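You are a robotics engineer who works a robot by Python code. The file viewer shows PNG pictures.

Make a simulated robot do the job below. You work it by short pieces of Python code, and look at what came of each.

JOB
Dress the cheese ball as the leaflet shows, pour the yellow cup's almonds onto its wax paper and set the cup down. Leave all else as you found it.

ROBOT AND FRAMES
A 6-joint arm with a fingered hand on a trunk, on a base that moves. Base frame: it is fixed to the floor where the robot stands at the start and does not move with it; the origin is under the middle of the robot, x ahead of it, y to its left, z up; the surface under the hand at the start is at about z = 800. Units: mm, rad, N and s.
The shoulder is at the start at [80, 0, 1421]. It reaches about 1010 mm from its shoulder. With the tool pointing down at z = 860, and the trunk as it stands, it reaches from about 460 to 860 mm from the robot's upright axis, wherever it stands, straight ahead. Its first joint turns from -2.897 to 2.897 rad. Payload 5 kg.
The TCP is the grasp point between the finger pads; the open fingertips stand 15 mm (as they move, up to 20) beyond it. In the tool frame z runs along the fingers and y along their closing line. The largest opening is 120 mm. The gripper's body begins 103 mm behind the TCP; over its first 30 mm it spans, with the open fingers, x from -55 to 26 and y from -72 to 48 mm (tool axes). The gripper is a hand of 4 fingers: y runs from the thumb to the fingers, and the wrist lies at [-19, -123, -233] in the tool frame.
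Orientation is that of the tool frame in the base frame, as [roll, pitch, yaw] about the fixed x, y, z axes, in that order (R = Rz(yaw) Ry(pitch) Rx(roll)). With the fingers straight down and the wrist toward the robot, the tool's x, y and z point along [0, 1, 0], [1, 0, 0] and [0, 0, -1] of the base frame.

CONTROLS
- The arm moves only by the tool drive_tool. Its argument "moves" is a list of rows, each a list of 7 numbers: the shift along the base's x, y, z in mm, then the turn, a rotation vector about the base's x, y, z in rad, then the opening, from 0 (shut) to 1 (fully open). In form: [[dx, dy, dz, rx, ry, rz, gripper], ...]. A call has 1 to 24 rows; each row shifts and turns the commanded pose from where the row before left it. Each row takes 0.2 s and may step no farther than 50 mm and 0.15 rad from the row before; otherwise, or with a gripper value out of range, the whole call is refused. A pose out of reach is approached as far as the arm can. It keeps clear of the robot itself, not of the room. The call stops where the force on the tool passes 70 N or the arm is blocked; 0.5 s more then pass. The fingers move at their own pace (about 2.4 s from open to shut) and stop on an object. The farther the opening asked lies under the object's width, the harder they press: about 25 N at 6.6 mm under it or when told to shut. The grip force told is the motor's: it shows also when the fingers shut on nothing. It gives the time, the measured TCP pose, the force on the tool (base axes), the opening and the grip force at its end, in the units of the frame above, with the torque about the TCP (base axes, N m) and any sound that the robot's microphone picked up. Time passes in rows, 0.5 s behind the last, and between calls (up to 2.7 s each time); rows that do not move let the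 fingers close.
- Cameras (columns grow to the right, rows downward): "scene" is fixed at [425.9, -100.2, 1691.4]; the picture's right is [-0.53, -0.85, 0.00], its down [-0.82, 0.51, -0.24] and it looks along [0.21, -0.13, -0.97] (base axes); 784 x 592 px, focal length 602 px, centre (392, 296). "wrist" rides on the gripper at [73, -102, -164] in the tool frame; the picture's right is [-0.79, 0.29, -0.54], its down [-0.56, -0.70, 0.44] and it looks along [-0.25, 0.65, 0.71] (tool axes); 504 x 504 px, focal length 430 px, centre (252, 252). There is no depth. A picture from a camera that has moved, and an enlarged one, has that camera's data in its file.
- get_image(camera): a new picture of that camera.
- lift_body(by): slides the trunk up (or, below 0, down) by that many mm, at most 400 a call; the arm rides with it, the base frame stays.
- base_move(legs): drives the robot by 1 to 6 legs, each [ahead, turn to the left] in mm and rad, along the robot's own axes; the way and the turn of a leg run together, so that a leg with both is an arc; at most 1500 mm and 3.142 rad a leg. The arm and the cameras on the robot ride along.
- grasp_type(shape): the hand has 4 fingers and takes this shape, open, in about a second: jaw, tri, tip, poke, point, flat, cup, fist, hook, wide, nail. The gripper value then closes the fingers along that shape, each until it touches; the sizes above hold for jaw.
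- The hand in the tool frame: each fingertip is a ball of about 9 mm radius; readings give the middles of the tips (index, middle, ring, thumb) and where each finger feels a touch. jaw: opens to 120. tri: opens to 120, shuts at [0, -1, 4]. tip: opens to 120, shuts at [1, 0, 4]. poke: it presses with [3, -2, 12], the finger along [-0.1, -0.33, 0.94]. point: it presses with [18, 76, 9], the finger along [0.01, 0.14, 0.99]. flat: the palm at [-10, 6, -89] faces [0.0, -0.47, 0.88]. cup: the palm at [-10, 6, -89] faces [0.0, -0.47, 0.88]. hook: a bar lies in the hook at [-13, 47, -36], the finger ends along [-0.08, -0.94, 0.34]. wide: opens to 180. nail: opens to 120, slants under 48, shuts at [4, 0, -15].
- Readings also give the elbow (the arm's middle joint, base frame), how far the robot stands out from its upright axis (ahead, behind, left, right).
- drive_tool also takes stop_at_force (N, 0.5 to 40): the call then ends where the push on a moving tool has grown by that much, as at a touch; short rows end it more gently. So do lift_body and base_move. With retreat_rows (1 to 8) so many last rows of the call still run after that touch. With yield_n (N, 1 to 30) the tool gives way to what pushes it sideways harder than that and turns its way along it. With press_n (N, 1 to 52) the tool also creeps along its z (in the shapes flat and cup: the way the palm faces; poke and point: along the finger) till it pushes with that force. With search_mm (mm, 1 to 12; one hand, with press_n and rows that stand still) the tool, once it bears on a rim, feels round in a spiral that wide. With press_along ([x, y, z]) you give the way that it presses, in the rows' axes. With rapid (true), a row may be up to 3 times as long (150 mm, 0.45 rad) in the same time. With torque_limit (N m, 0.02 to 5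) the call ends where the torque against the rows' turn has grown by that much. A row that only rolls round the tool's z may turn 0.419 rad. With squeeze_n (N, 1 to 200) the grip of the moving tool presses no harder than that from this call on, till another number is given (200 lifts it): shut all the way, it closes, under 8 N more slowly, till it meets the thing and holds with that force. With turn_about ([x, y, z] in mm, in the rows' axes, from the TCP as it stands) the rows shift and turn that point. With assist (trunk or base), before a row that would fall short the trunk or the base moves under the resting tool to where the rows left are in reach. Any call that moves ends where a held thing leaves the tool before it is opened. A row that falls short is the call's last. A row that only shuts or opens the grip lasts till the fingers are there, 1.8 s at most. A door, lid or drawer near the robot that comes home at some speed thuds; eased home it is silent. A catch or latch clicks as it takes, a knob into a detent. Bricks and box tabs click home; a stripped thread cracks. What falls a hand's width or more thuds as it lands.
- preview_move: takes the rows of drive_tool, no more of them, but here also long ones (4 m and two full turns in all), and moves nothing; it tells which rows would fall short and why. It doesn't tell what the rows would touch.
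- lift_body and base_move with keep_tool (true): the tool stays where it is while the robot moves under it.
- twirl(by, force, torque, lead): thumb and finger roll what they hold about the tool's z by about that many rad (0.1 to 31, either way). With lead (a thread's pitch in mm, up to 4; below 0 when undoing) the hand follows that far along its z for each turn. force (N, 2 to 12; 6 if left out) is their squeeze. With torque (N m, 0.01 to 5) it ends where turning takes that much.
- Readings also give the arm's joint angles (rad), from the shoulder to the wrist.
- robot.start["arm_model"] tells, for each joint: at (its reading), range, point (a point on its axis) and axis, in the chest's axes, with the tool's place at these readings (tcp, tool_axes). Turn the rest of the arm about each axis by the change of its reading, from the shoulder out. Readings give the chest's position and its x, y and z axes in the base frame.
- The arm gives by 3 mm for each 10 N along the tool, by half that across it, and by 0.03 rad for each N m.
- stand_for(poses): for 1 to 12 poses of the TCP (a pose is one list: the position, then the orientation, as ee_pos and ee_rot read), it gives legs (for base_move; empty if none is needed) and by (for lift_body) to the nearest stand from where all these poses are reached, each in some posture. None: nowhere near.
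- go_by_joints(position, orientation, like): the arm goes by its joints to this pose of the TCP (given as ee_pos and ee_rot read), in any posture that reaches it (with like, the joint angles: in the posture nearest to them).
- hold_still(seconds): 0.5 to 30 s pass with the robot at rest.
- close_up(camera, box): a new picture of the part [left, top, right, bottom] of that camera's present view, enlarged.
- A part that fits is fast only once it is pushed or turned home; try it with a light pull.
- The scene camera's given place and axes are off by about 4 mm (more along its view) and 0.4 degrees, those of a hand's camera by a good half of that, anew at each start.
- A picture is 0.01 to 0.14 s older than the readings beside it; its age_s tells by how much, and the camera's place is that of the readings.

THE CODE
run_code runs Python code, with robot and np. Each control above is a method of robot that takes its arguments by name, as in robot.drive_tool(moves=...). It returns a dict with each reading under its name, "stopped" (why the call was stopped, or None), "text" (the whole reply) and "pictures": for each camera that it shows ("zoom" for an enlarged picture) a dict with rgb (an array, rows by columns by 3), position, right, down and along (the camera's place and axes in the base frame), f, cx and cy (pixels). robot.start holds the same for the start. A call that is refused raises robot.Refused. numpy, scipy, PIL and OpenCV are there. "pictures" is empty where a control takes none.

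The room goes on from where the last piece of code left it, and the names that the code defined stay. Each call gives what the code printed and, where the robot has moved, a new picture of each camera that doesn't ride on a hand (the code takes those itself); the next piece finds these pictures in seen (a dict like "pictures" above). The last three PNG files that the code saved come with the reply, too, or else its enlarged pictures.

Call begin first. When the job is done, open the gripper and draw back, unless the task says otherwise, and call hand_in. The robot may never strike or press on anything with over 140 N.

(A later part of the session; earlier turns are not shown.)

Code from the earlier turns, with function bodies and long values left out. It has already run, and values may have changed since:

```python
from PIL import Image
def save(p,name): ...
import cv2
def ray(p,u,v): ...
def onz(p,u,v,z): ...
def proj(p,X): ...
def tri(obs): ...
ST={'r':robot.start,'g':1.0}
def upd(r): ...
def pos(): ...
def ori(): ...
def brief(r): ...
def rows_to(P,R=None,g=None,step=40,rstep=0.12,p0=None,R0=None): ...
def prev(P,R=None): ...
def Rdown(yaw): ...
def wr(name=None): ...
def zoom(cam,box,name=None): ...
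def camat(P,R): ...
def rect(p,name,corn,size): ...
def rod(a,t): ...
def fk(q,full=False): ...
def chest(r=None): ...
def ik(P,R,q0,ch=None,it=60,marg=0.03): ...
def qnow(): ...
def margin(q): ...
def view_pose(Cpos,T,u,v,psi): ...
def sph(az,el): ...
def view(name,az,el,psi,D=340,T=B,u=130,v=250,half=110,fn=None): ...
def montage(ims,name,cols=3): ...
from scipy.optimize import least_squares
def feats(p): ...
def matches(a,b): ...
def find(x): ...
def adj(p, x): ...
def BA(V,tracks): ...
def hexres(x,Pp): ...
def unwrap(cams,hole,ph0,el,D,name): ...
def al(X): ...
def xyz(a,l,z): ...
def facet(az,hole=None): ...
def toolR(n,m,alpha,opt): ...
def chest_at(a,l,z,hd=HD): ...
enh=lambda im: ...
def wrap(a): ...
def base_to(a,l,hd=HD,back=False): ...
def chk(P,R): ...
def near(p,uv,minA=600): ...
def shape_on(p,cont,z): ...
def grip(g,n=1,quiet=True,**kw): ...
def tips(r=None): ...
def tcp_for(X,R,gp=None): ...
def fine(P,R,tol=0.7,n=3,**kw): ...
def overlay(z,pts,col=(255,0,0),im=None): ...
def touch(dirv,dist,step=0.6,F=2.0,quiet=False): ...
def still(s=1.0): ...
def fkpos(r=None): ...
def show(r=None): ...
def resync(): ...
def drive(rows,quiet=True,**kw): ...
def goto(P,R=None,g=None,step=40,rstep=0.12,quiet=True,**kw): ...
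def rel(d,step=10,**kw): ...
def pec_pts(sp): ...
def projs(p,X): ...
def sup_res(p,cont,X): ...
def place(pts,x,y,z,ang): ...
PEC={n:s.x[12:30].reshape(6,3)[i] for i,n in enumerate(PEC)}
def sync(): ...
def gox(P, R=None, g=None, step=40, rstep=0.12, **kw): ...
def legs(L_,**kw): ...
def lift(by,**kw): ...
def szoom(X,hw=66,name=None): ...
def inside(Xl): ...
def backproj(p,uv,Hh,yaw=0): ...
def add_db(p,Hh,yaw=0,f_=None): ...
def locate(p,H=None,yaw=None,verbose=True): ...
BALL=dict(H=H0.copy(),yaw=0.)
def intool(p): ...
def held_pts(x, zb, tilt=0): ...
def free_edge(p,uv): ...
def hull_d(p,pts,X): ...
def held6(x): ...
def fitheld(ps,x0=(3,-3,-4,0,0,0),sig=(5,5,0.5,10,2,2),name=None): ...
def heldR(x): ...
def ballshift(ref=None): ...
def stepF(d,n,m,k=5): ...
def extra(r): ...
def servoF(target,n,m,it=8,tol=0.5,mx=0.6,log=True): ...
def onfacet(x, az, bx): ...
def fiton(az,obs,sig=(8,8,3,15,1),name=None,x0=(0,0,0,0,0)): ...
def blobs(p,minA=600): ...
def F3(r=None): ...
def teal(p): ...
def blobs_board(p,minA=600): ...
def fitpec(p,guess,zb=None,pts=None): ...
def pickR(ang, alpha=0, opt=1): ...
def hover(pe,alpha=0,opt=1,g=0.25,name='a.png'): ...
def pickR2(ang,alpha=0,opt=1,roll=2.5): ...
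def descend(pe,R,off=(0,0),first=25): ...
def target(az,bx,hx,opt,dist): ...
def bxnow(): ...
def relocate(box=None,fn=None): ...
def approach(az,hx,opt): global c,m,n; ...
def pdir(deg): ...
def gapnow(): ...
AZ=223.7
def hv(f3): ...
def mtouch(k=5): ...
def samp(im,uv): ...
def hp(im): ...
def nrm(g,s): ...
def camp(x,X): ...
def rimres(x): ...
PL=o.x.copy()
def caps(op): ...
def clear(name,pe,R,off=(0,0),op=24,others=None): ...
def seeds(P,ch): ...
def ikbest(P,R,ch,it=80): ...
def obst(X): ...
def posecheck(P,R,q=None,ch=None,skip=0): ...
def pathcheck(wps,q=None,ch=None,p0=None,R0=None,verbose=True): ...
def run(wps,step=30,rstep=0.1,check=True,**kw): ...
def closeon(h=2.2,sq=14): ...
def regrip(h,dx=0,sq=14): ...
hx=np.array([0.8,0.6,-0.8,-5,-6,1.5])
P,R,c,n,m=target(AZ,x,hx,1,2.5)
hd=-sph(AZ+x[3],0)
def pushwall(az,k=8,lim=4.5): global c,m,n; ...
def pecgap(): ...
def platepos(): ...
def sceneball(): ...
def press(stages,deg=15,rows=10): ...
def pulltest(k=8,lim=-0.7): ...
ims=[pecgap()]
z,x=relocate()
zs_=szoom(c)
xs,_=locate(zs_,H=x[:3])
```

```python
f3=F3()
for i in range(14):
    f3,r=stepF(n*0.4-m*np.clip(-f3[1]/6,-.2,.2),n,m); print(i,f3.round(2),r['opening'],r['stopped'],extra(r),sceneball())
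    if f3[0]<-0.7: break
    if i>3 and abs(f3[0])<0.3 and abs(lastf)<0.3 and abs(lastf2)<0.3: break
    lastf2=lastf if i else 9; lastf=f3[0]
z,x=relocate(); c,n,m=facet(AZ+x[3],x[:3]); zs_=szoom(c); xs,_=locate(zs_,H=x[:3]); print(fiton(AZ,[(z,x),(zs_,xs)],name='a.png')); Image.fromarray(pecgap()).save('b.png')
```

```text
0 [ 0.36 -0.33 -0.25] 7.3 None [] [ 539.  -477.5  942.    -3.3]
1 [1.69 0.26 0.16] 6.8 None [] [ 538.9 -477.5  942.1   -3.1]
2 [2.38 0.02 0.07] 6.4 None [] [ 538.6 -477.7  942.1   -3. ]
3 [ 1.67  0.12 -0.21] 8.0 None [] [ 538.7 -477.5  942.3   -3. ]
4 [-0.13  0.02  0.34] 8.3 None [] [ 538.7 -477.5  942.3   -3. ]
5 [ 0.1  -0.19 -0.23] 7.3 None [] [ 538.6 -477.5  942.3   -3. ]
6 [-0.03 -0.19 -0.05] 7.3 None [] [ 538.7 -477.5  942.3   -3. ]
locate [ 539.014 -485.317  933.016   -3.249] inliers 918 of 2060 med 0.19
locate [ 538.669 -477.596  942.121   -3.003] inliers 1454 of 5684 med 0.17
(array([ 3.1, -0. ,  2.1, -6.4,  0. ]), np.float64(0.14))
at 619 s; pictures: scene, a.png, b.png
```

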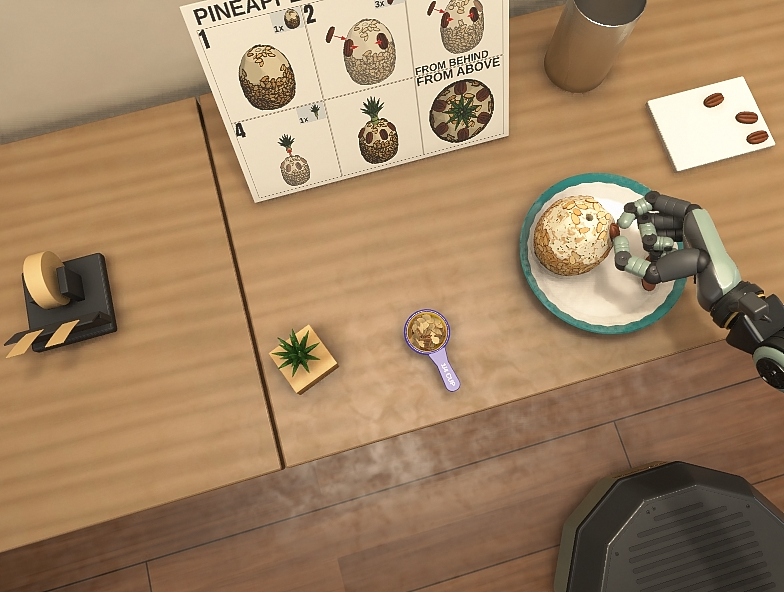

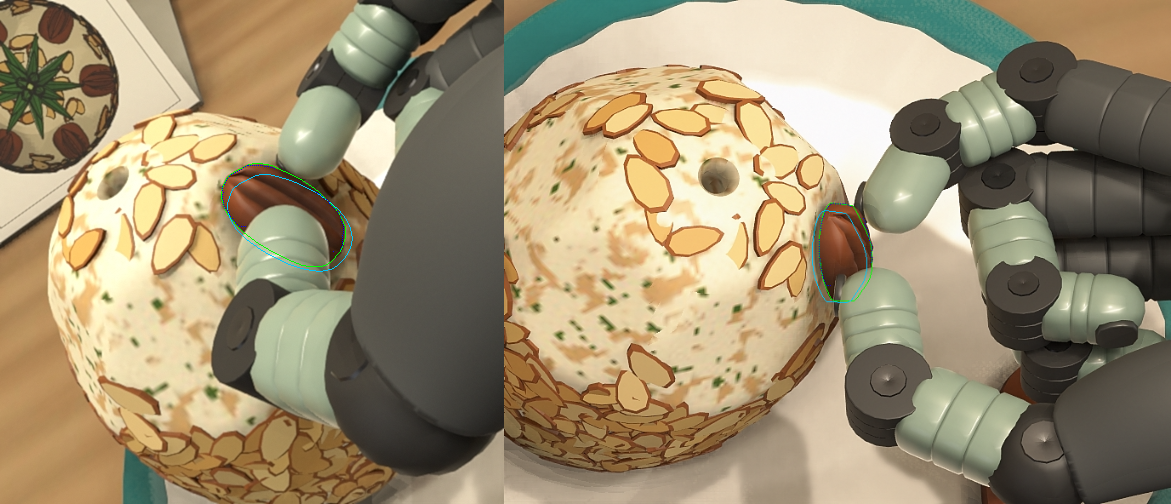

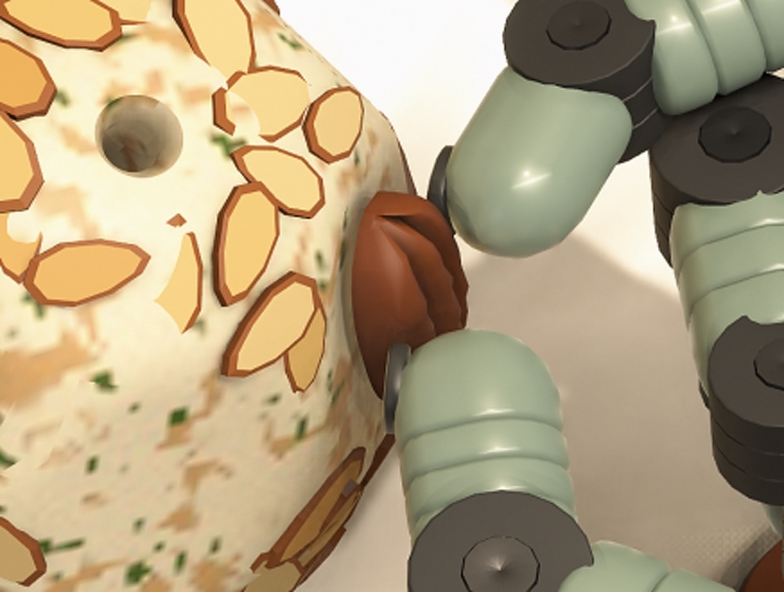

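```python
r=drive([[0,0,0,0,0,0,0]]*2,squeeze_n=13)
r=rel(-m*2.0,step=1); r=touch(-n,6,step=0.4,F=1.8,quiet=True)
press([4],deg=25); r=drive([[0,0,0,0,0,0,0]]*2,squeeze_n=20)
press([8,12,16],deg=33); r=still(3); print(F3(),extra(r)); ims=[pecgap()]
z,x=relocate(); c,n,m=facet(AZ+x[3],x[:3]); zs_=szoom(c); xs,_=locate(zs_,H=x[:3]); print(fiton(AZ,[(z,x),(zs_,xs)],name='a.png')); montage(ims,'b.png',1)
```

```text
clock:622.8 | ee_pos:[509.8, -511.1, 904.4] | ee_rot:[-2.989, -1.146, 0.524] | ft_force:[-0.5, 0.4, 0.5] | moment:[0.02, 0.02, 0.01] | opening:8.0 | grip_force:13.0 | joint angles:[-0.244, 0.082, 0.0, 1.585, 0.051, -0.469, 1.304] | elbow:[-75.0, -540.1, 993.7] | STOP: stopped in row 10: the force on the tool changed by as much as was asked; the commanded pose now lies on the row's line, as far along as the tool got
    touch: [[-2.1, 7.2, -5.9], -, -, [-1.7, -11.8, -5.9]] / joints allow a turn about the tool's z of: [2.618, -0.175] / stopped in row 10: the force on the tool changed by as much as was asked; the commanded pose now lies on the row's line, as far along as the tool got
4 [ 3.2   1.53 -0.55] h 2.0 v 2.9 8.5 [[-0.4, 6.1, -5.3], None, None, [-1.8, -11.1, -6.2]] [] ball [ 539.  -477.4  942.1   -2.8] plate [ 500.6 -520.9]
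clock:627.0 | ee_pos:[512.1, -509.2, 903.2] | ee_rot:[-2.995, -1.145, 0.534] | ft_force:[0.3, 0.6, -0.6] | moment:[-0.01, 0.01, -0.01] | opening:0.0 | grip_force:20.0 | joint angles:[-0.244, 0.084, 0.0, 1.574, 0.061, -0.457, 1.293] | elbow:[-78.5, -541.0, 995.4] | STOP: stopped in row 1: the held thing left the tool; the commanded pose is now the measured one
    joints allow a turn about the tool's z of: [2.618, -0.175] / stopped in row 1: the held thing left the tool; the commanded pose is now the measured one
Traceback (most recent call last):
  File "code76", line 5, in <module>
    press([8,12,16],deg=33); r=still(3); print(F3(),extra(r)); ims=[pecgap()]
    ~~~~~^^^^^^^^^^^^^^^^^^
  File "code74", line 11, in press
    print(Fp,f3,hv(f3),r['opening'],r['touch'],extra(r),'ball',sceneball(),'plate',platepos())
                                    ~^^^^^^^^^
KeyError: 'touch'
at 627 s; pictures: scene, 800_zoom.png, 801_zoom.png
```

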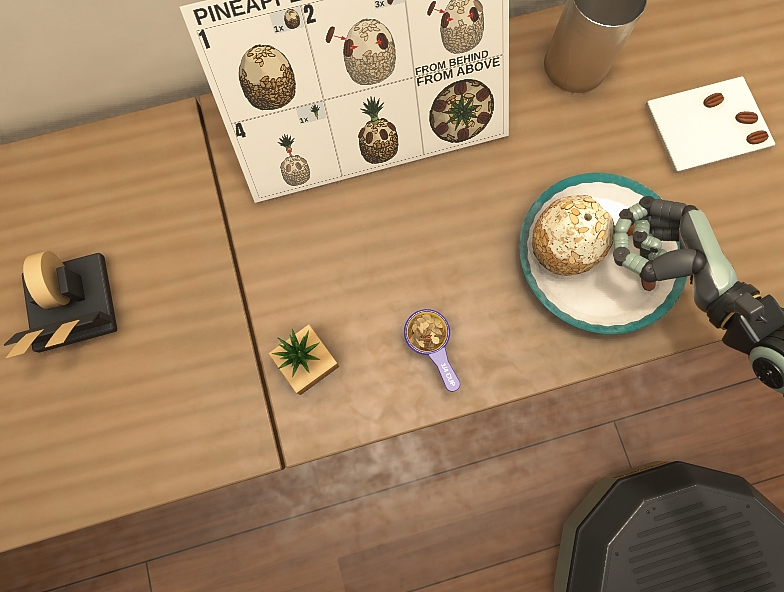

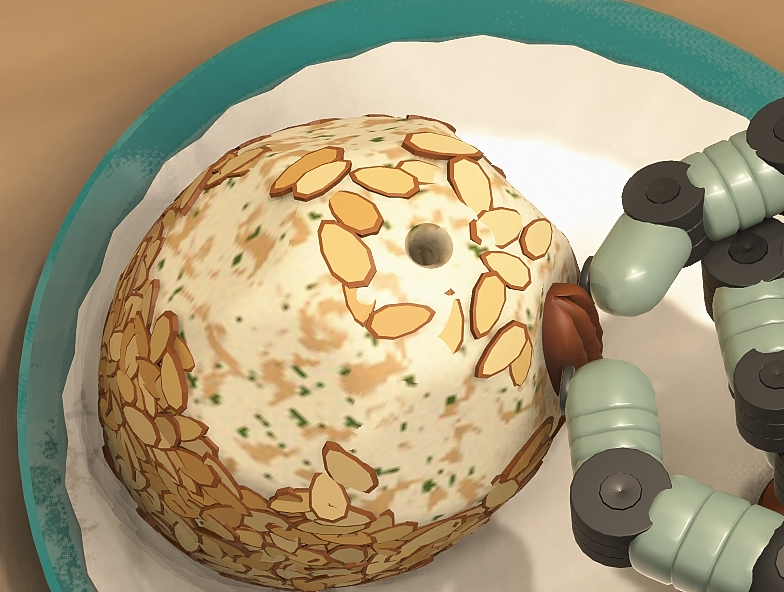

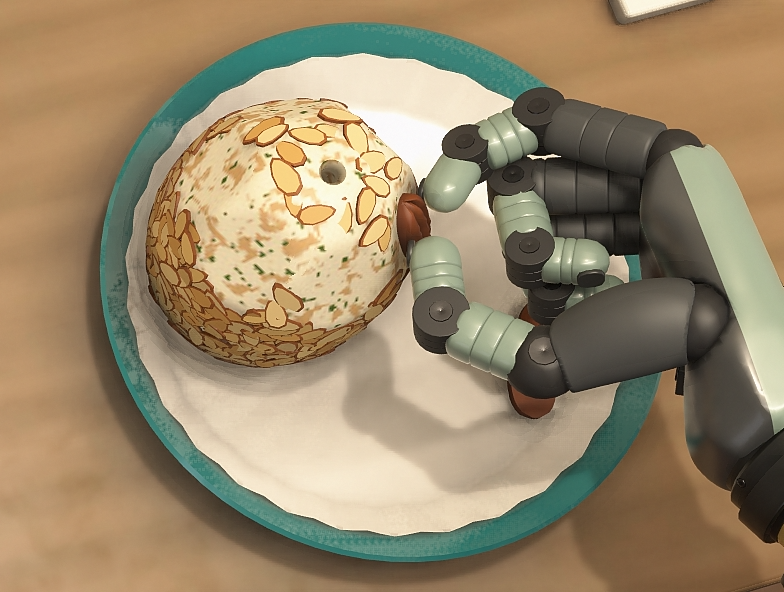

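```python
r=rel(n*40,step=10); r=drive([[0,0,0,0,0,0,0.2]],squeeze_n=10); r=rel([-20,-80,70],step=20)
zpl=zoom('scene',[490,166,724,343],'a.png')
```

```text
at 631 s; pictures: scene, a.png
```

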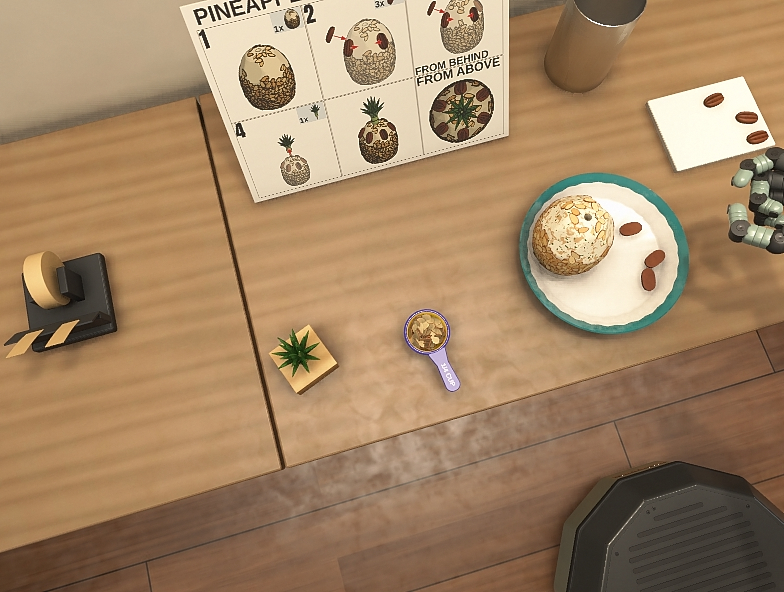

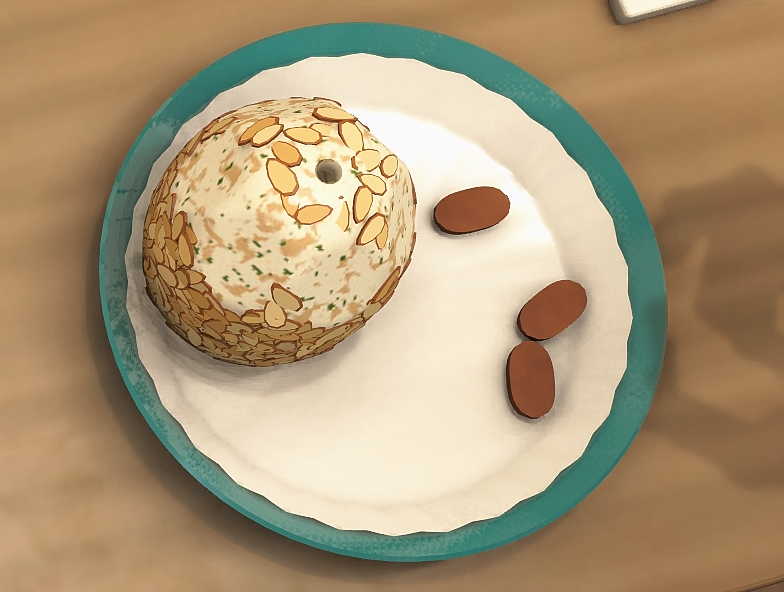

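```python
BALL['H']=np.array([539.5,-484.5,934.]); BALL['yaw']=-3.; PL[:2]=[501,-521]
run([([520,-700,980],pickR2(80,6,-1))]); r=legs([[130,0]])
pe=hover(PEC['P2'],g=0.205); Rt=pickR2(pe[2],6,-1,roll=1.5); descend(pe,Rt)
z0=zoom('wrist',[170,250,330,410]); z1,z2=closeon(2.4,11); montage([z0['rgb'],z1['rgb'],z2['rgb']],'b.png')
print(fitheld([z2],x0=(0,-1.5,-2.6,0,-6,1.5),sig=(5,5,0.1,10,2,1),name='c.png'))
```

```text
wp [ 520. -700.  980.] ok True margin 0.60 minJ2 0.08 jump 0.10 (137, 'ring', 'plate') [ 0.05  0.55  0.    1.53  0.18 -1.41 -0.08]
base [  64.774 -556.071    0.   ] -15.928226704636888 None
pecan [ 612.979 -836.407   83.374] 0.1269153254864255
clock:645.4 | ee_pos:[611.7, -835.2, 807.1] | ee_rot:[3.112, -0.107, 1.456] | ft_force:[1.1, -0.3, 1.1] | moment:[0.0, 0.04, -0.03] | opening:23.9 | grip_force:0.1 | joint angles:[0.246, 0.522, 0.0, 1.065, 0.393, -1.016, -0.482] | elbow:[183.1, -692.3, 1063.7] | STOP: stopped in row 15: the force on the tool changed by as much as was asked; the commanded pose now lies on the row's line, as far along as the tool got
    touch: [-, -, -, [-2.1, -15.4, -7.6]] / joints allow a turn about the tool's z of: [1.745, -0.698] / stopped in row 15: the force on the tool changed by as much as was asked; the commanded pose now lies on the row's line, as far along as the tool got
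[611.8, -835.2, 807.3] F [0.33, -0.06, 1.32] op 24.3 gf 0.0 (array([  3.7,  22.2, -14.3]), array([  3.9, -22.4, -15.7])) touch [None, None, None, [-1.5, -15.9, -6.1]] None
tool point z 811.7281766715383
[612.5, -835.9, 807.6] F [-0.04, 0.12, -0.19] op 11.8 gf 7.2 (array([  4.8,  14. , -14.5]), array([  3.8, -19.6, -16.9])) touch [[-0.3, 6.8, -7.0], None, None, [-2.6, -12.5, -6.5]] None
[612.5, -835.9, 807.8] F [-0.16, -0.15, 0.4] op 10.1 gf 10.5 (array([  5.8,  12.6, -14.3]), array([  2.4, -18.9, -15.9])) touch [[0.2, 6.6, -7.8], None, None, [-1.7, -11.8, -6.9]] None
[612.8, -835.0, 817.5] F [0.09, -0.15, 0.28] op 9.4 gf 11.2 (array([  5.8,  12.6, -14.3]), array([  3.9, -19.1, -16.7])) touch [[0.1, 7.0, -6.3], None, None, [0.0, -12.4, -5.5]] None
(array([-1.338,  0.663, -2.611, -0.563, -7.953,  1.461]), np.float64(0.09))
at 653 s; pictures: scene, a.png, b.png, c.png
```

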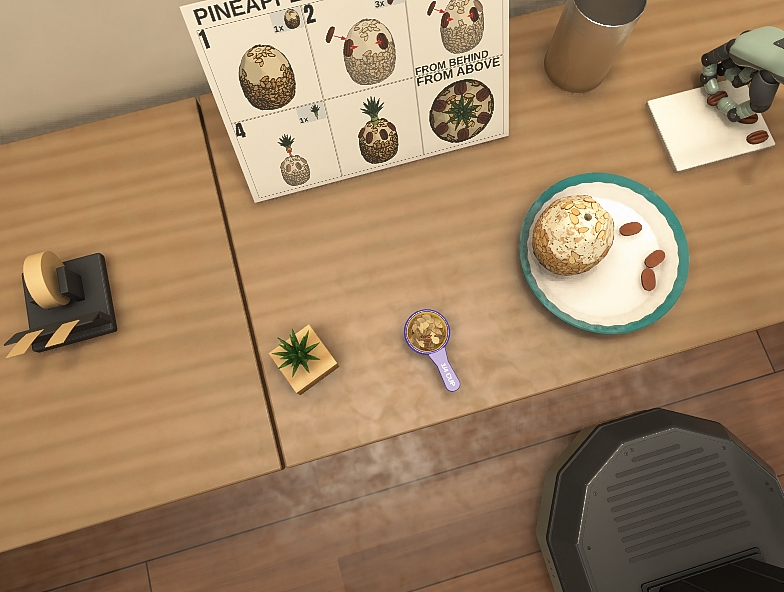

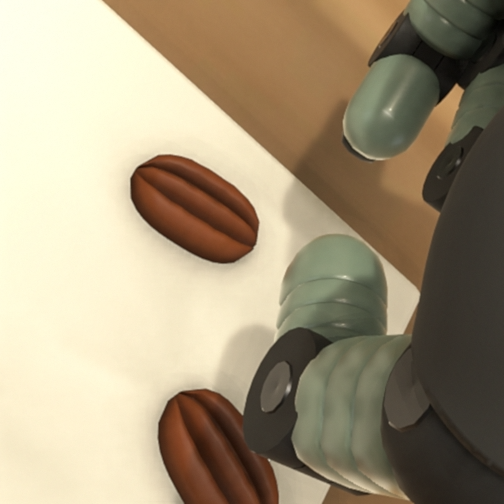

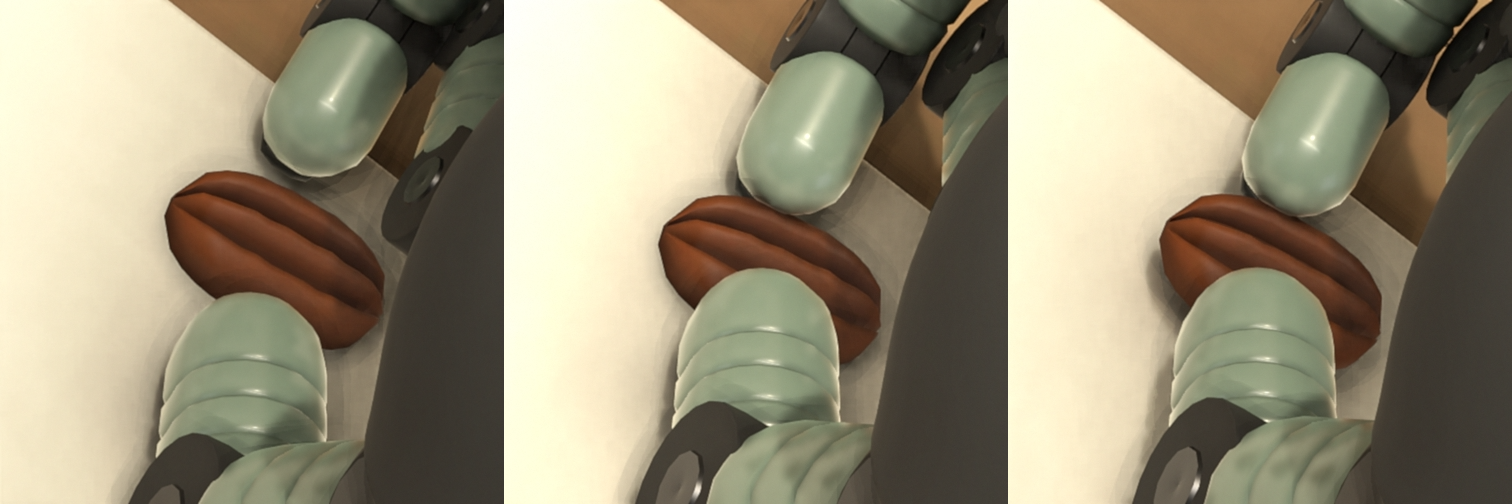

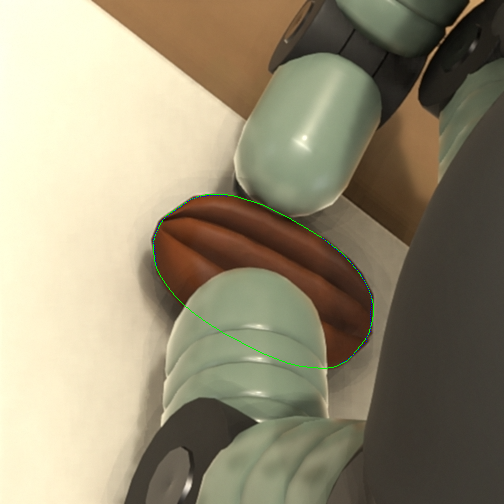

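```python
hx=np.array([-0.5,-0.2,-2.4,-1,-7,1.5]); AZ=103.7; OPT=-1
P,R,c,n,m=target(AZ,bxnow(),hx,OPT,35)
wps=[(ST['C']+[0,0,110],None),([560,-680,1030],pickR2(84,6,-1)),([540,-480,1040],toolR(n,m,45,OPT)),(P+[0,20,70],R),(P,R)]
print(pathcheck(wps))
```

```text
wp [ 612. -835.  929.] ok True margin 0.67 minJ2 0.52 jump 0.07 (55, 'iDIP', 'table') [ 0.25  0.55  0.    1.38  0.34 -1.34 -0.35]
 wp [ 560. -680. 1030.] ok True margin 0.32 minJ2 0.41 jump 0.09 (121, 'iDIP', 'tumbler') [ 0.01  0.41  0.    1.95  0.2  -1.69 -0.06]
 wp [ 540. -480. 1040.] ok True margin 0.24 minJ2 0.38 jump 0.06 (118, 'iDIP', 'ball') [-0.54  0.4   0.    2.02 -0.26 -1.77 -0.15]
 wp [ 527. -397.  992.] ok True margin 0.27 minJ2 0.36 jump 0.12 (102, 'tIP', 'ball') [-0.97  0.37  0.    1.65 -1.02 -1.55 -0.07]
 wp [ 527. -417.  922.] ok True margin 0.49 minJ2 0.30 jump 0.05 (45, 'iDIP', 'ball') [-0.94  0.3   0.    1.55 -1.02 -1.44  0.07]
True
at 653 s; pictures: none, as the robot has not moved
```

```python
run(wps,step=25,rstep=0.08,check=False); r=still(0.5)
z,x=approach(AZ,hx,OPT)
zs_=szoom(c); xs,_=locate(zs_,H=x[:3]); print(fiton(AZ,[(z,x),(zs_,xs)],name='a.png')); zs2=szoom(c,hw=40,name='b.png')
```

```text
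locate [ 541.228 -481.043  932.539   -1.615] inliers 1157 of 2276 med 0.27
locate [ 542.982 -480.921  933.645   -1.729] inliers 762 of 1852 med 0.28
clock:669.7 | ee_pos:[536.3, -445.7, 903.4] | ee_rot:[3.104, 0.929, 1.762] | ft_force:[0.4, 0.6, 0.8] | moment:[0.0, 0.03, 0.02] | opening:9.6 | grip_force:11.1 | joint angles:[-0.881, 0.258, 0.0, 1.543, -1.0, -1.353, 0.051] | elbow:[96.5, -493.4, 1013.1] | STOP: stopped in row 15: the force on the tool changed by as much as was asked; the commanded pose now lies on the row's line, as far along as the tool got
    touch: [[0.2, 6.9, -5.3], -, -, [-2.2, -11.9, -6.5]] / joints allow a turn about the tool's z of: [1.396, -2.269] / stopped in row 15: the force on the tool changed by as much as was asked; the commanded pose now lies on the row's line, as far along as the tool got
[ 1.02 -0.28  0.39]
locate [ 541.998 -480.184  933.656   -1.678] inliers 722 of 2017 med 0.28
off n,m,t -2.8715461493509076 1.1683681391713174 1.3496831919311836
locate [ 540.147 -476.693  941.342   -1.528] inliers 540 of 3870 med 0.19
(array([  0.7,  -2. ,  -0.2, -18.4,   0. ]), np.float64(70.86))
at 671 s; pictures: scene, a.png, b.png
```

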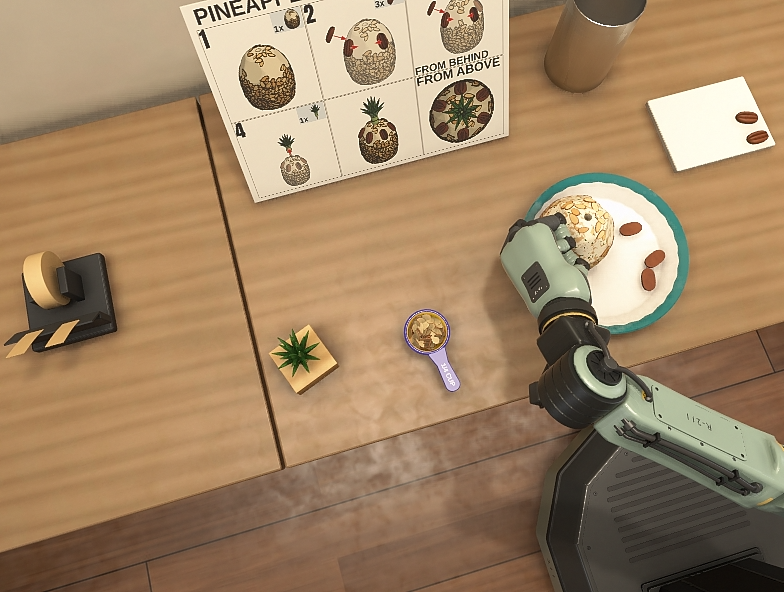

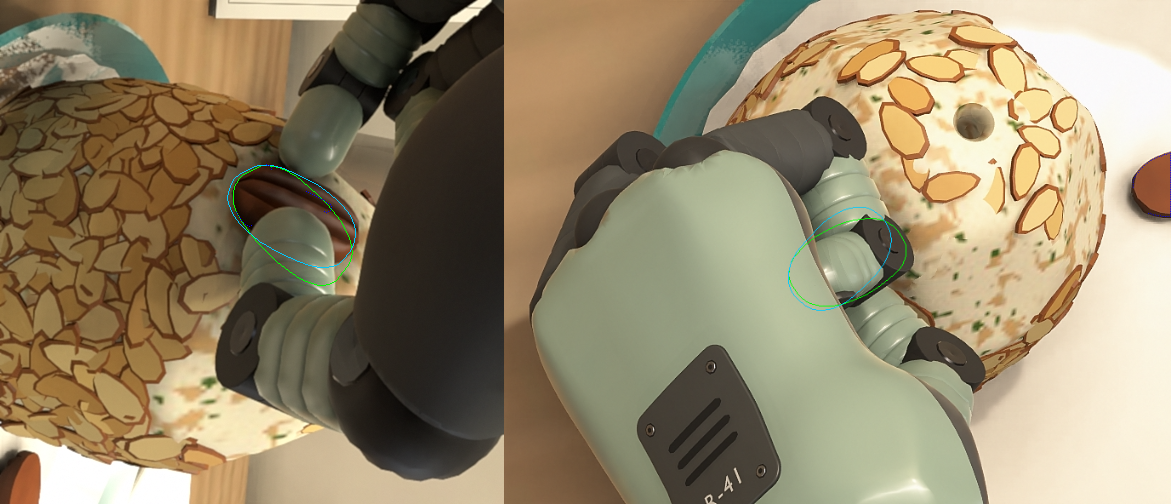

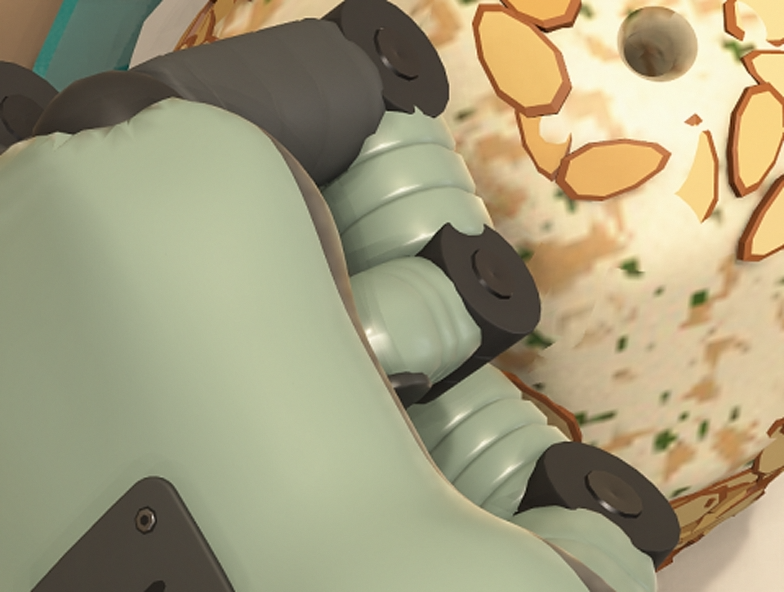

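```python
def press(stages,deg=15,rows=10):
    for Fp in stages:
        r=drive([[0,0,0,0,0,0,0]]*rows,press_n=Fp,press_along=pdir(deg)); f3=F3()
        print(Fp,f3,hv(f3),r['opening'],r.get('touch'),extra(r),r['ee_pos'],'ball',sceneball())
        if r['stopped']: break
press([3,6,9],deg=30); r=still(2); print(F3())
z=zoom('wrist',[170,250,330,410],'a.png')
print(pulltest(10)); z=zoom('wrist',[170,250,330,410],'b.png')
```

```text
3 [2.23 1.54 1.3 ] h 1.2 v 2.4 10.1 [[-0.3, 7.0, -6.9], None, None, [-2.7, -12.1, -6.5]] [] [536.2, -446.0, 903.2] ball [  764.9 -1194.5  -492.5    -1.9]
6 [4.47 3.38 0.3 ] h 2.2 v 5.2 10.2 [[0.7, 7.7, -6.3], None, None, [-2.1, -11.3, -6.3]] [] [536.4, -446.1, 903.1] ball [  754.6 -1158.7  -410.1     0.8]
9 [6.38 4.91 0.49] h 3.1 v 7.4 11.9 [[-0.7, 7.2, -7.3], None, None, [-1.1, -12.4, -7.0]] [] [536.6, -447.1, 901.4] ball [ 1248.8 -2748.2 -3596.4    -4. ]
[6.9  5.88 0.5 ]
unloaded [ 0.52  0.3  -0.2 ]
0 [-0.02 -0.15 -0.62] 11.1 None []
1 [ 0.26 -0.23 -0.41] 11.1 None []
2 [-0.05  0.06 -0.21] 11.0 None []
3 [ 0.2   0.01 -0.03] 10.0 None []
4 [ 0.06 -0.03  0.01] 10.0 None []
5 [-0.17  0.36 -0.33] 9.1 None []
6 [ 0.23 -0.04  0.56] 9.1 None []
7 [ 0.14 -0.01 -0.14] 9.5 None []
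8 [-0.26 -0.01  0.16] 9.5 None []
9 [0.02 0.15 0.08] 9.5 None []
False
at 697 s; pictures: scene, a.png, b.png
```

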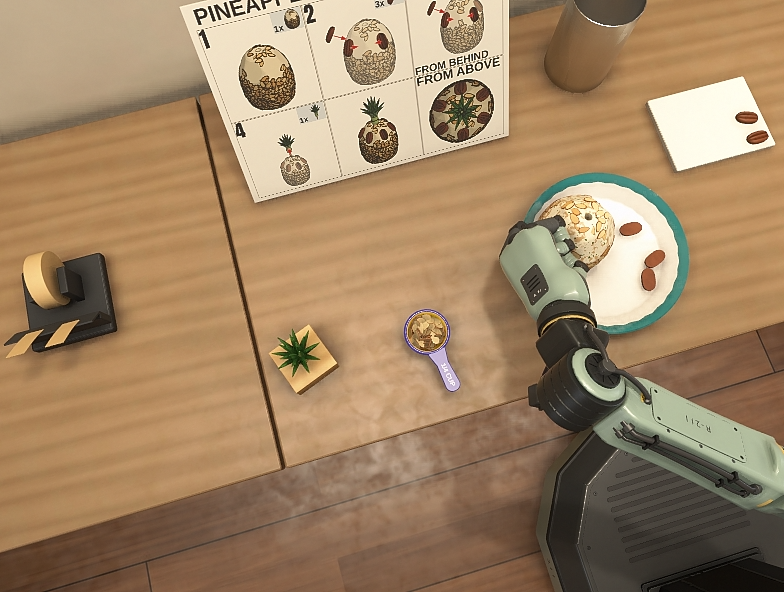

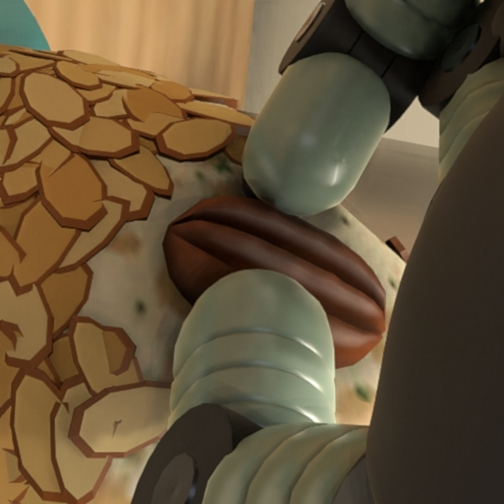

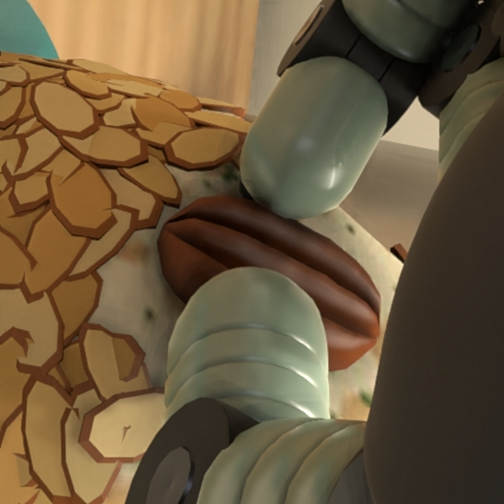

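```python
r=rel(n*35,step=8); BALL['H']=np.array([541,-484.,934]); BALL['yaw']=-2.
n0,m0=n.copy(),m.copy()
AZ=223.7; OPT=1
P,R,c,n,m=target(AZ,bxnow(),hx,OPT,35)
run([(ST['C']+[0,20,70],None),([540,-480,1040],toolR(n0,m0,45,-1)),([540,-620,1030],pickR2(70,6,-1))],step=25,rstep=0.08)
r=legs([[-110,0]])
run([(P+[0,-40,60],R),(P,R)],step=20,rstep=0.08); r=still(0.5)
z,x=approach(AZ,hx,OPT)
zs_=szoom(c); xs,_=locate(zs_,H=x[:3]); print(fiton(AZ,[(z,x),(zs_,xs)],name='a.png')); zs2=szoom(c,hw=40,name='b.png')
```

```text
wp [ 529. -393.  989.] ok True margin 0.47 minJ2 0.32 jump 0.05 (64, 'tIP', 'ball') [-0.97  0.37  0.    1.64 -1.01 -1.54 -0.08]
 wp [ 540. -480. 1040.] ok True margin 0.24 minJ2 0.36 jump 0.12 (101, 'iDIP', 'ball') [-0.53  0.4   0.    2.02 -0.24 -1.77 -0.17]
 wp [ 540. -620. 1030.] ok True margin 0.25 minJ2 0.33 jump 0.06 (117, 'iDIP', 'ball') [-0.18  0.33  0.    2.08 -0.08 -1.72  0.25]
base [ -49.828 -558.223    0.   ] -15.928226704636888 None
 wp [ 491. -569.  983.] ok True margin 0.34 minJ2 -0.00 jump 0.11 (97, 'tIP', 'ball') [-0.09 -0.    0.    1.88  0.32 -0.65  1.  ]
 wp [ 491. -529.  923.] ok True margin 0.73 minJ2 -0.03 jump 0.07 (45, 'iDIP', 'ball') [-0.19 -0.03  0.    1.73  0.21 -0.46  1.11]
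locate [ 541.468 -485.839  933.375   -1.444] inliers 1206 of 2304 med 0.19
locate [ 541.511 -485.134  933.16    -1.6  ] inliers 1019 of 2103 med 0.2
clock:718.6 | ee_pos:[516.9, -510.8, 904.4] | ee_rot:[-3.132, -1.169, 0.698] | ft_force:[-0.1, -0.2, 1.4] | moment:[0.02, -0.02, -0.02] | opening:9.5 | grip_force:11.1 | joint angles:[-0.234, 0.038, 0.0, 1.597, 0.166, -0.389, 1.148] | elbow:[-72.7, -549.0, 995.2] | STOP: stopped in row 20: the force on the tool changed by as much as was asked; the commanded pose now lies on the row's line, as far along as the tool got
    touch: [[-0.7, 7.3, -6.3], -, -, [-1.6, -12.7, -5.6]] / joints allow a turn about the tool's z of: [2.618, 0.0] / stopped in row 20: the force on the tool changed by as much as was asked; the commanded pose now lies on the row's line, as far along as the tool got
[ 0.5  -0.07  0.12]
locate [ 542.1   -485.99   933.317   -1.572] inliers 933 of 2094 med 0.2
off n,m,t -1.8441782675936265 0.5589430296378306 -1.2291367493022933
locate [ 540.234 -476.86   942.356   -1.204] inliers 1371 of 5841 med 0.18
(array([-2.2, -3.3,  0.4,  2.3, -0. ]), np.float64(0.1))
at 720 s; pictures: scene, a.png, b.png
```

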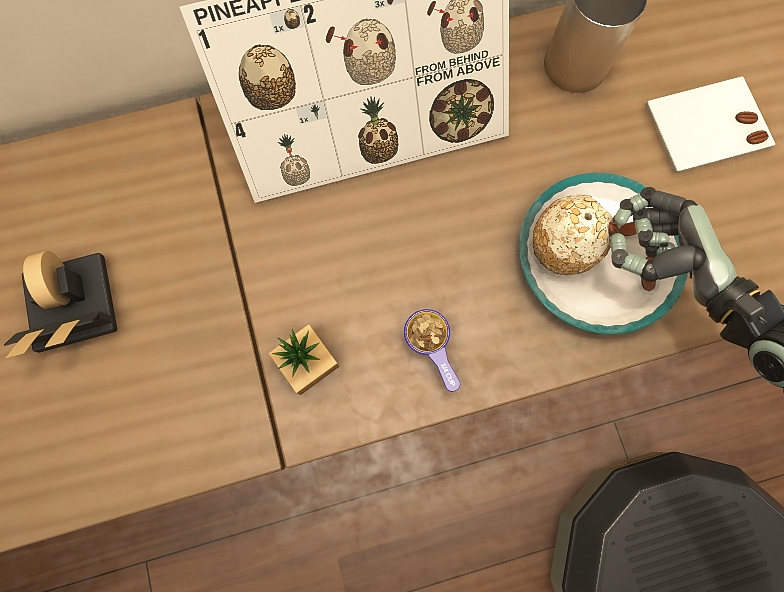

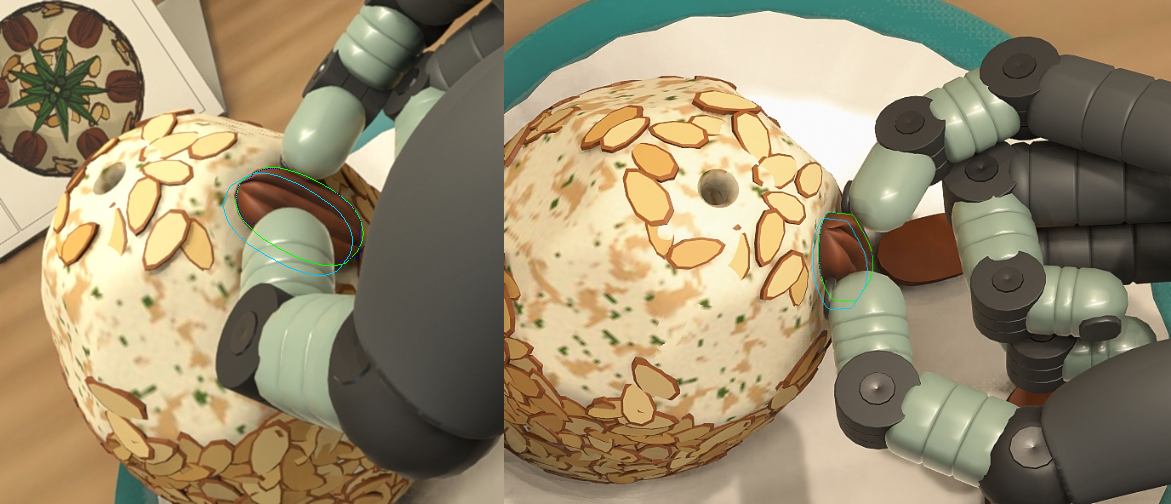

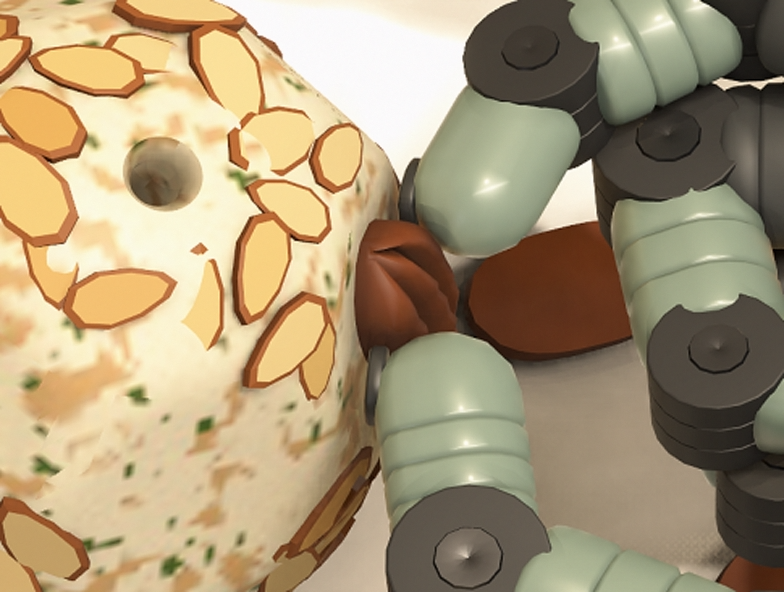

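```python
def twofit(name='a.png',**kw):
    global c,n,m
    z,x=relocate(); c,n,m=facet(AZ+x[3],x[:3]); zs_=szoom(c); xs,_=locate(zs_,H=x[:3]+[-1,7,8],verbose=False); fo,e=fiton(AZ,[(z,x),(zs_,xs)],name=name,**kw); print('pecan m,t,n,spin,pitch',fo,e); return fo
def sq(s): return drive([[0,0,0,0,0,0,0]]*2,squeeze_n=s)
t=np.cross(n,m); r=rel(n*3,step=1.5); r=rel(m*3.2+t*3.3,step=1.5); r=touch(-n,7,step=0.4,F=1.8,quiet=True); fo=twofit()
press([4],deg=20); sq(14); press([8],deg=25); sq(19); press([12],deg=28); sq(24); press([16],deg=28)
r=still(2); print(F3(),extra(r),platepos()); Image.fromarray(pecgap()).save('b.png'); fo=twofit()
```

```text
clock:723.8 | ee_pos:[516.5, -508.9, 905.6] | ee_rot:[-3.132, -1.169, 0.698] | ft_force:[-0.2, -0.4, 0.0] | moment:[0.02, -0.03, -0.02] | opening:9.4 | grip_force:10.8 | joint angles:[-0.243, 0.035, 0.0, 1.609, 0.143, -0.396, 1.173] | elbow:[-75.0, -546.7, 994.5] | STOP: stopped in row 10: the force on the tool changed by as much as was asked; the commanded pose now lies on the row's line, as far along as the tool got
    touch: [[-1.0, 6.8, -7.6], -, -, [-2.2, -11.5, -6.2]] / joints allow a turn about the tool's z of: [2.618, 0.0] / stopped in row 10: the force on the tool changed by as much as was asked; the commanded pose now lies on the row's line, as far along as the tool got
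locate [ 541.582 -485.243  933.555   -1.53 ] inliers 854 of 1948 med 0.21
pecan m,t,n,spin,pitch [ 0.8 -0.2  0.5  2.9 -0.1] 0.16
4 [ 3.36  1.59 -0.4 ] h 2.1 v 3.1 9.6 [[-1.5, 7.7, -7.0], None, None, [-2.4, -11.7, -6.0]] [] [516.6, -508.8, 905.5] ball [ 540.4 -476.8  942.3   -1.1]
8 [6.54 2.67 1.15] h 4.3 v 5.6 10.7 [[-1.1, 7.0, -6.9], None, None, [-2.3, -12.5, -5.4]] [] [516.6, -509.0, 905.8] ball [ 540.7 -476.6  942.2   -1.2]
12 [10.67  3.86  0.45] h 7.3 v 8.7 10.4 [[-1.1, 6.4, -6.8], None, None, [-2.0, -11.5, -7.2]] [] [516.8, -509.0, 905.4] ball [ 541.3 -476.5  942.1   -1. ]
16 [14.29  5.66  0.6 ] h 9.5 v 12.0 11.2 [[0.1, 6.1, -6.6], None, None, [-2.3, -11.5, -7.0]] [] [518.5, -508.2, 905.1] ball [ 541.4 -476.5  942.1   -1.1]
[14.34  6.34  0.78] [] [ 501.4 -520.3]
locate [ 544.202 -484.246  934.266   -1.411] inliers 849 of 1986 med 0.21
pecan m,t,n,spin,pitch [ 0.8 -0.1  0.5  2.9 -0.1] 0.18
at 736 s; pictures: scene, b.png, a.png
```

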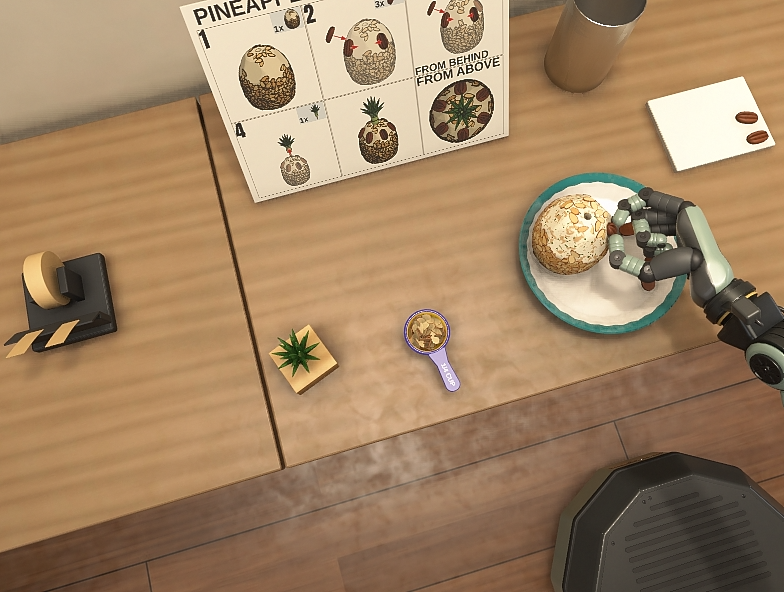

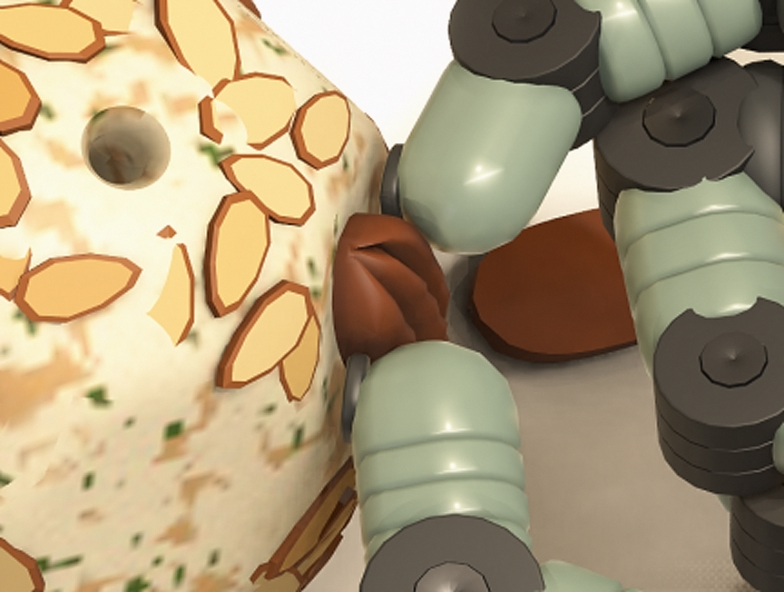

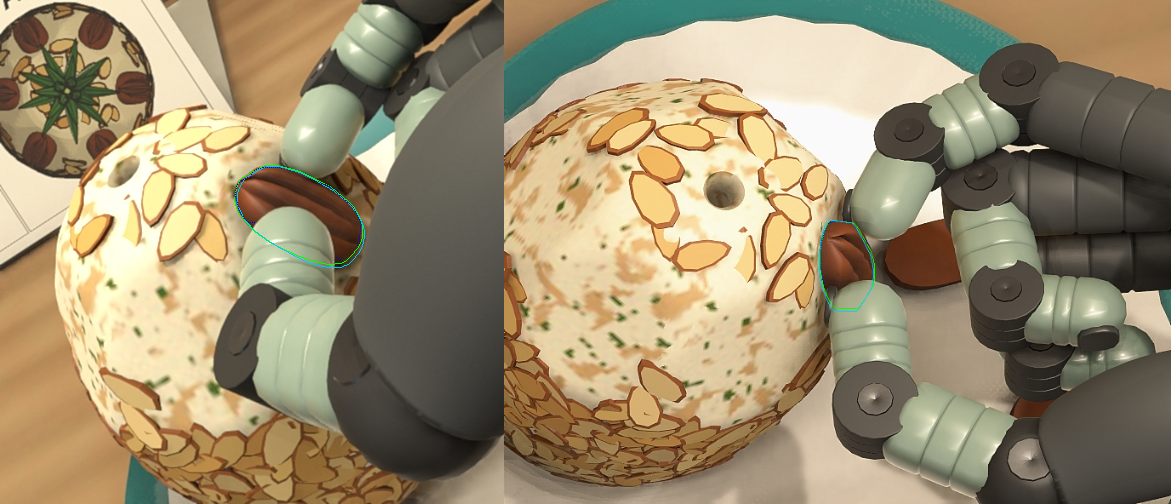

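```python
sq(16); press([8],deg=25,rows=6); sq(10)
print(pulltest(9)); Image.fromarray(pecgap()).save('b.png'); fo=twofit()
```

```text
8 [ 9.12  2.45 -0.72] h 6.7 v 6.7 10.6 [[1.5, 7.2, -6.9], None, None, [0.1, -11.2, -7.6]] [] [517.9, -507.0, 903.3] ball [ 541.8 -476.1  942.1   -1.1]
unloaded [ 0.8   0.09 -0.1 ]
0 [ 0.72 -0.58  0.38] 10.0 None []
1 [ 0.19 -0.03  0.15] 10.1 None []
2 [-0.29  0.25 -0.06] 10.1 None []
3 [-0.07  0.09  0.23] 10.1 None []
4 [ 0.11 -0.18  0.32] 10.1 None []
5 [-0.16  0.09  0.04] 10.1 None []
6 [ 0.06  0.   -0.05] 10.4 None []
7 [0.2  0.05 0.31] 9.6 None []
8 [-0.1  -0.4  -0.32] 9.6 None []
False
locate [ 542.951 -483.059  934.017   -1.712] inliers 830 of 1939 med 0.21
pecan m,t,n,spin,pitch [ 1.3 -0.7  1.9  5.4 -0. ] 0.23
at 760 s; pictures: scene, b.png, a.png
```

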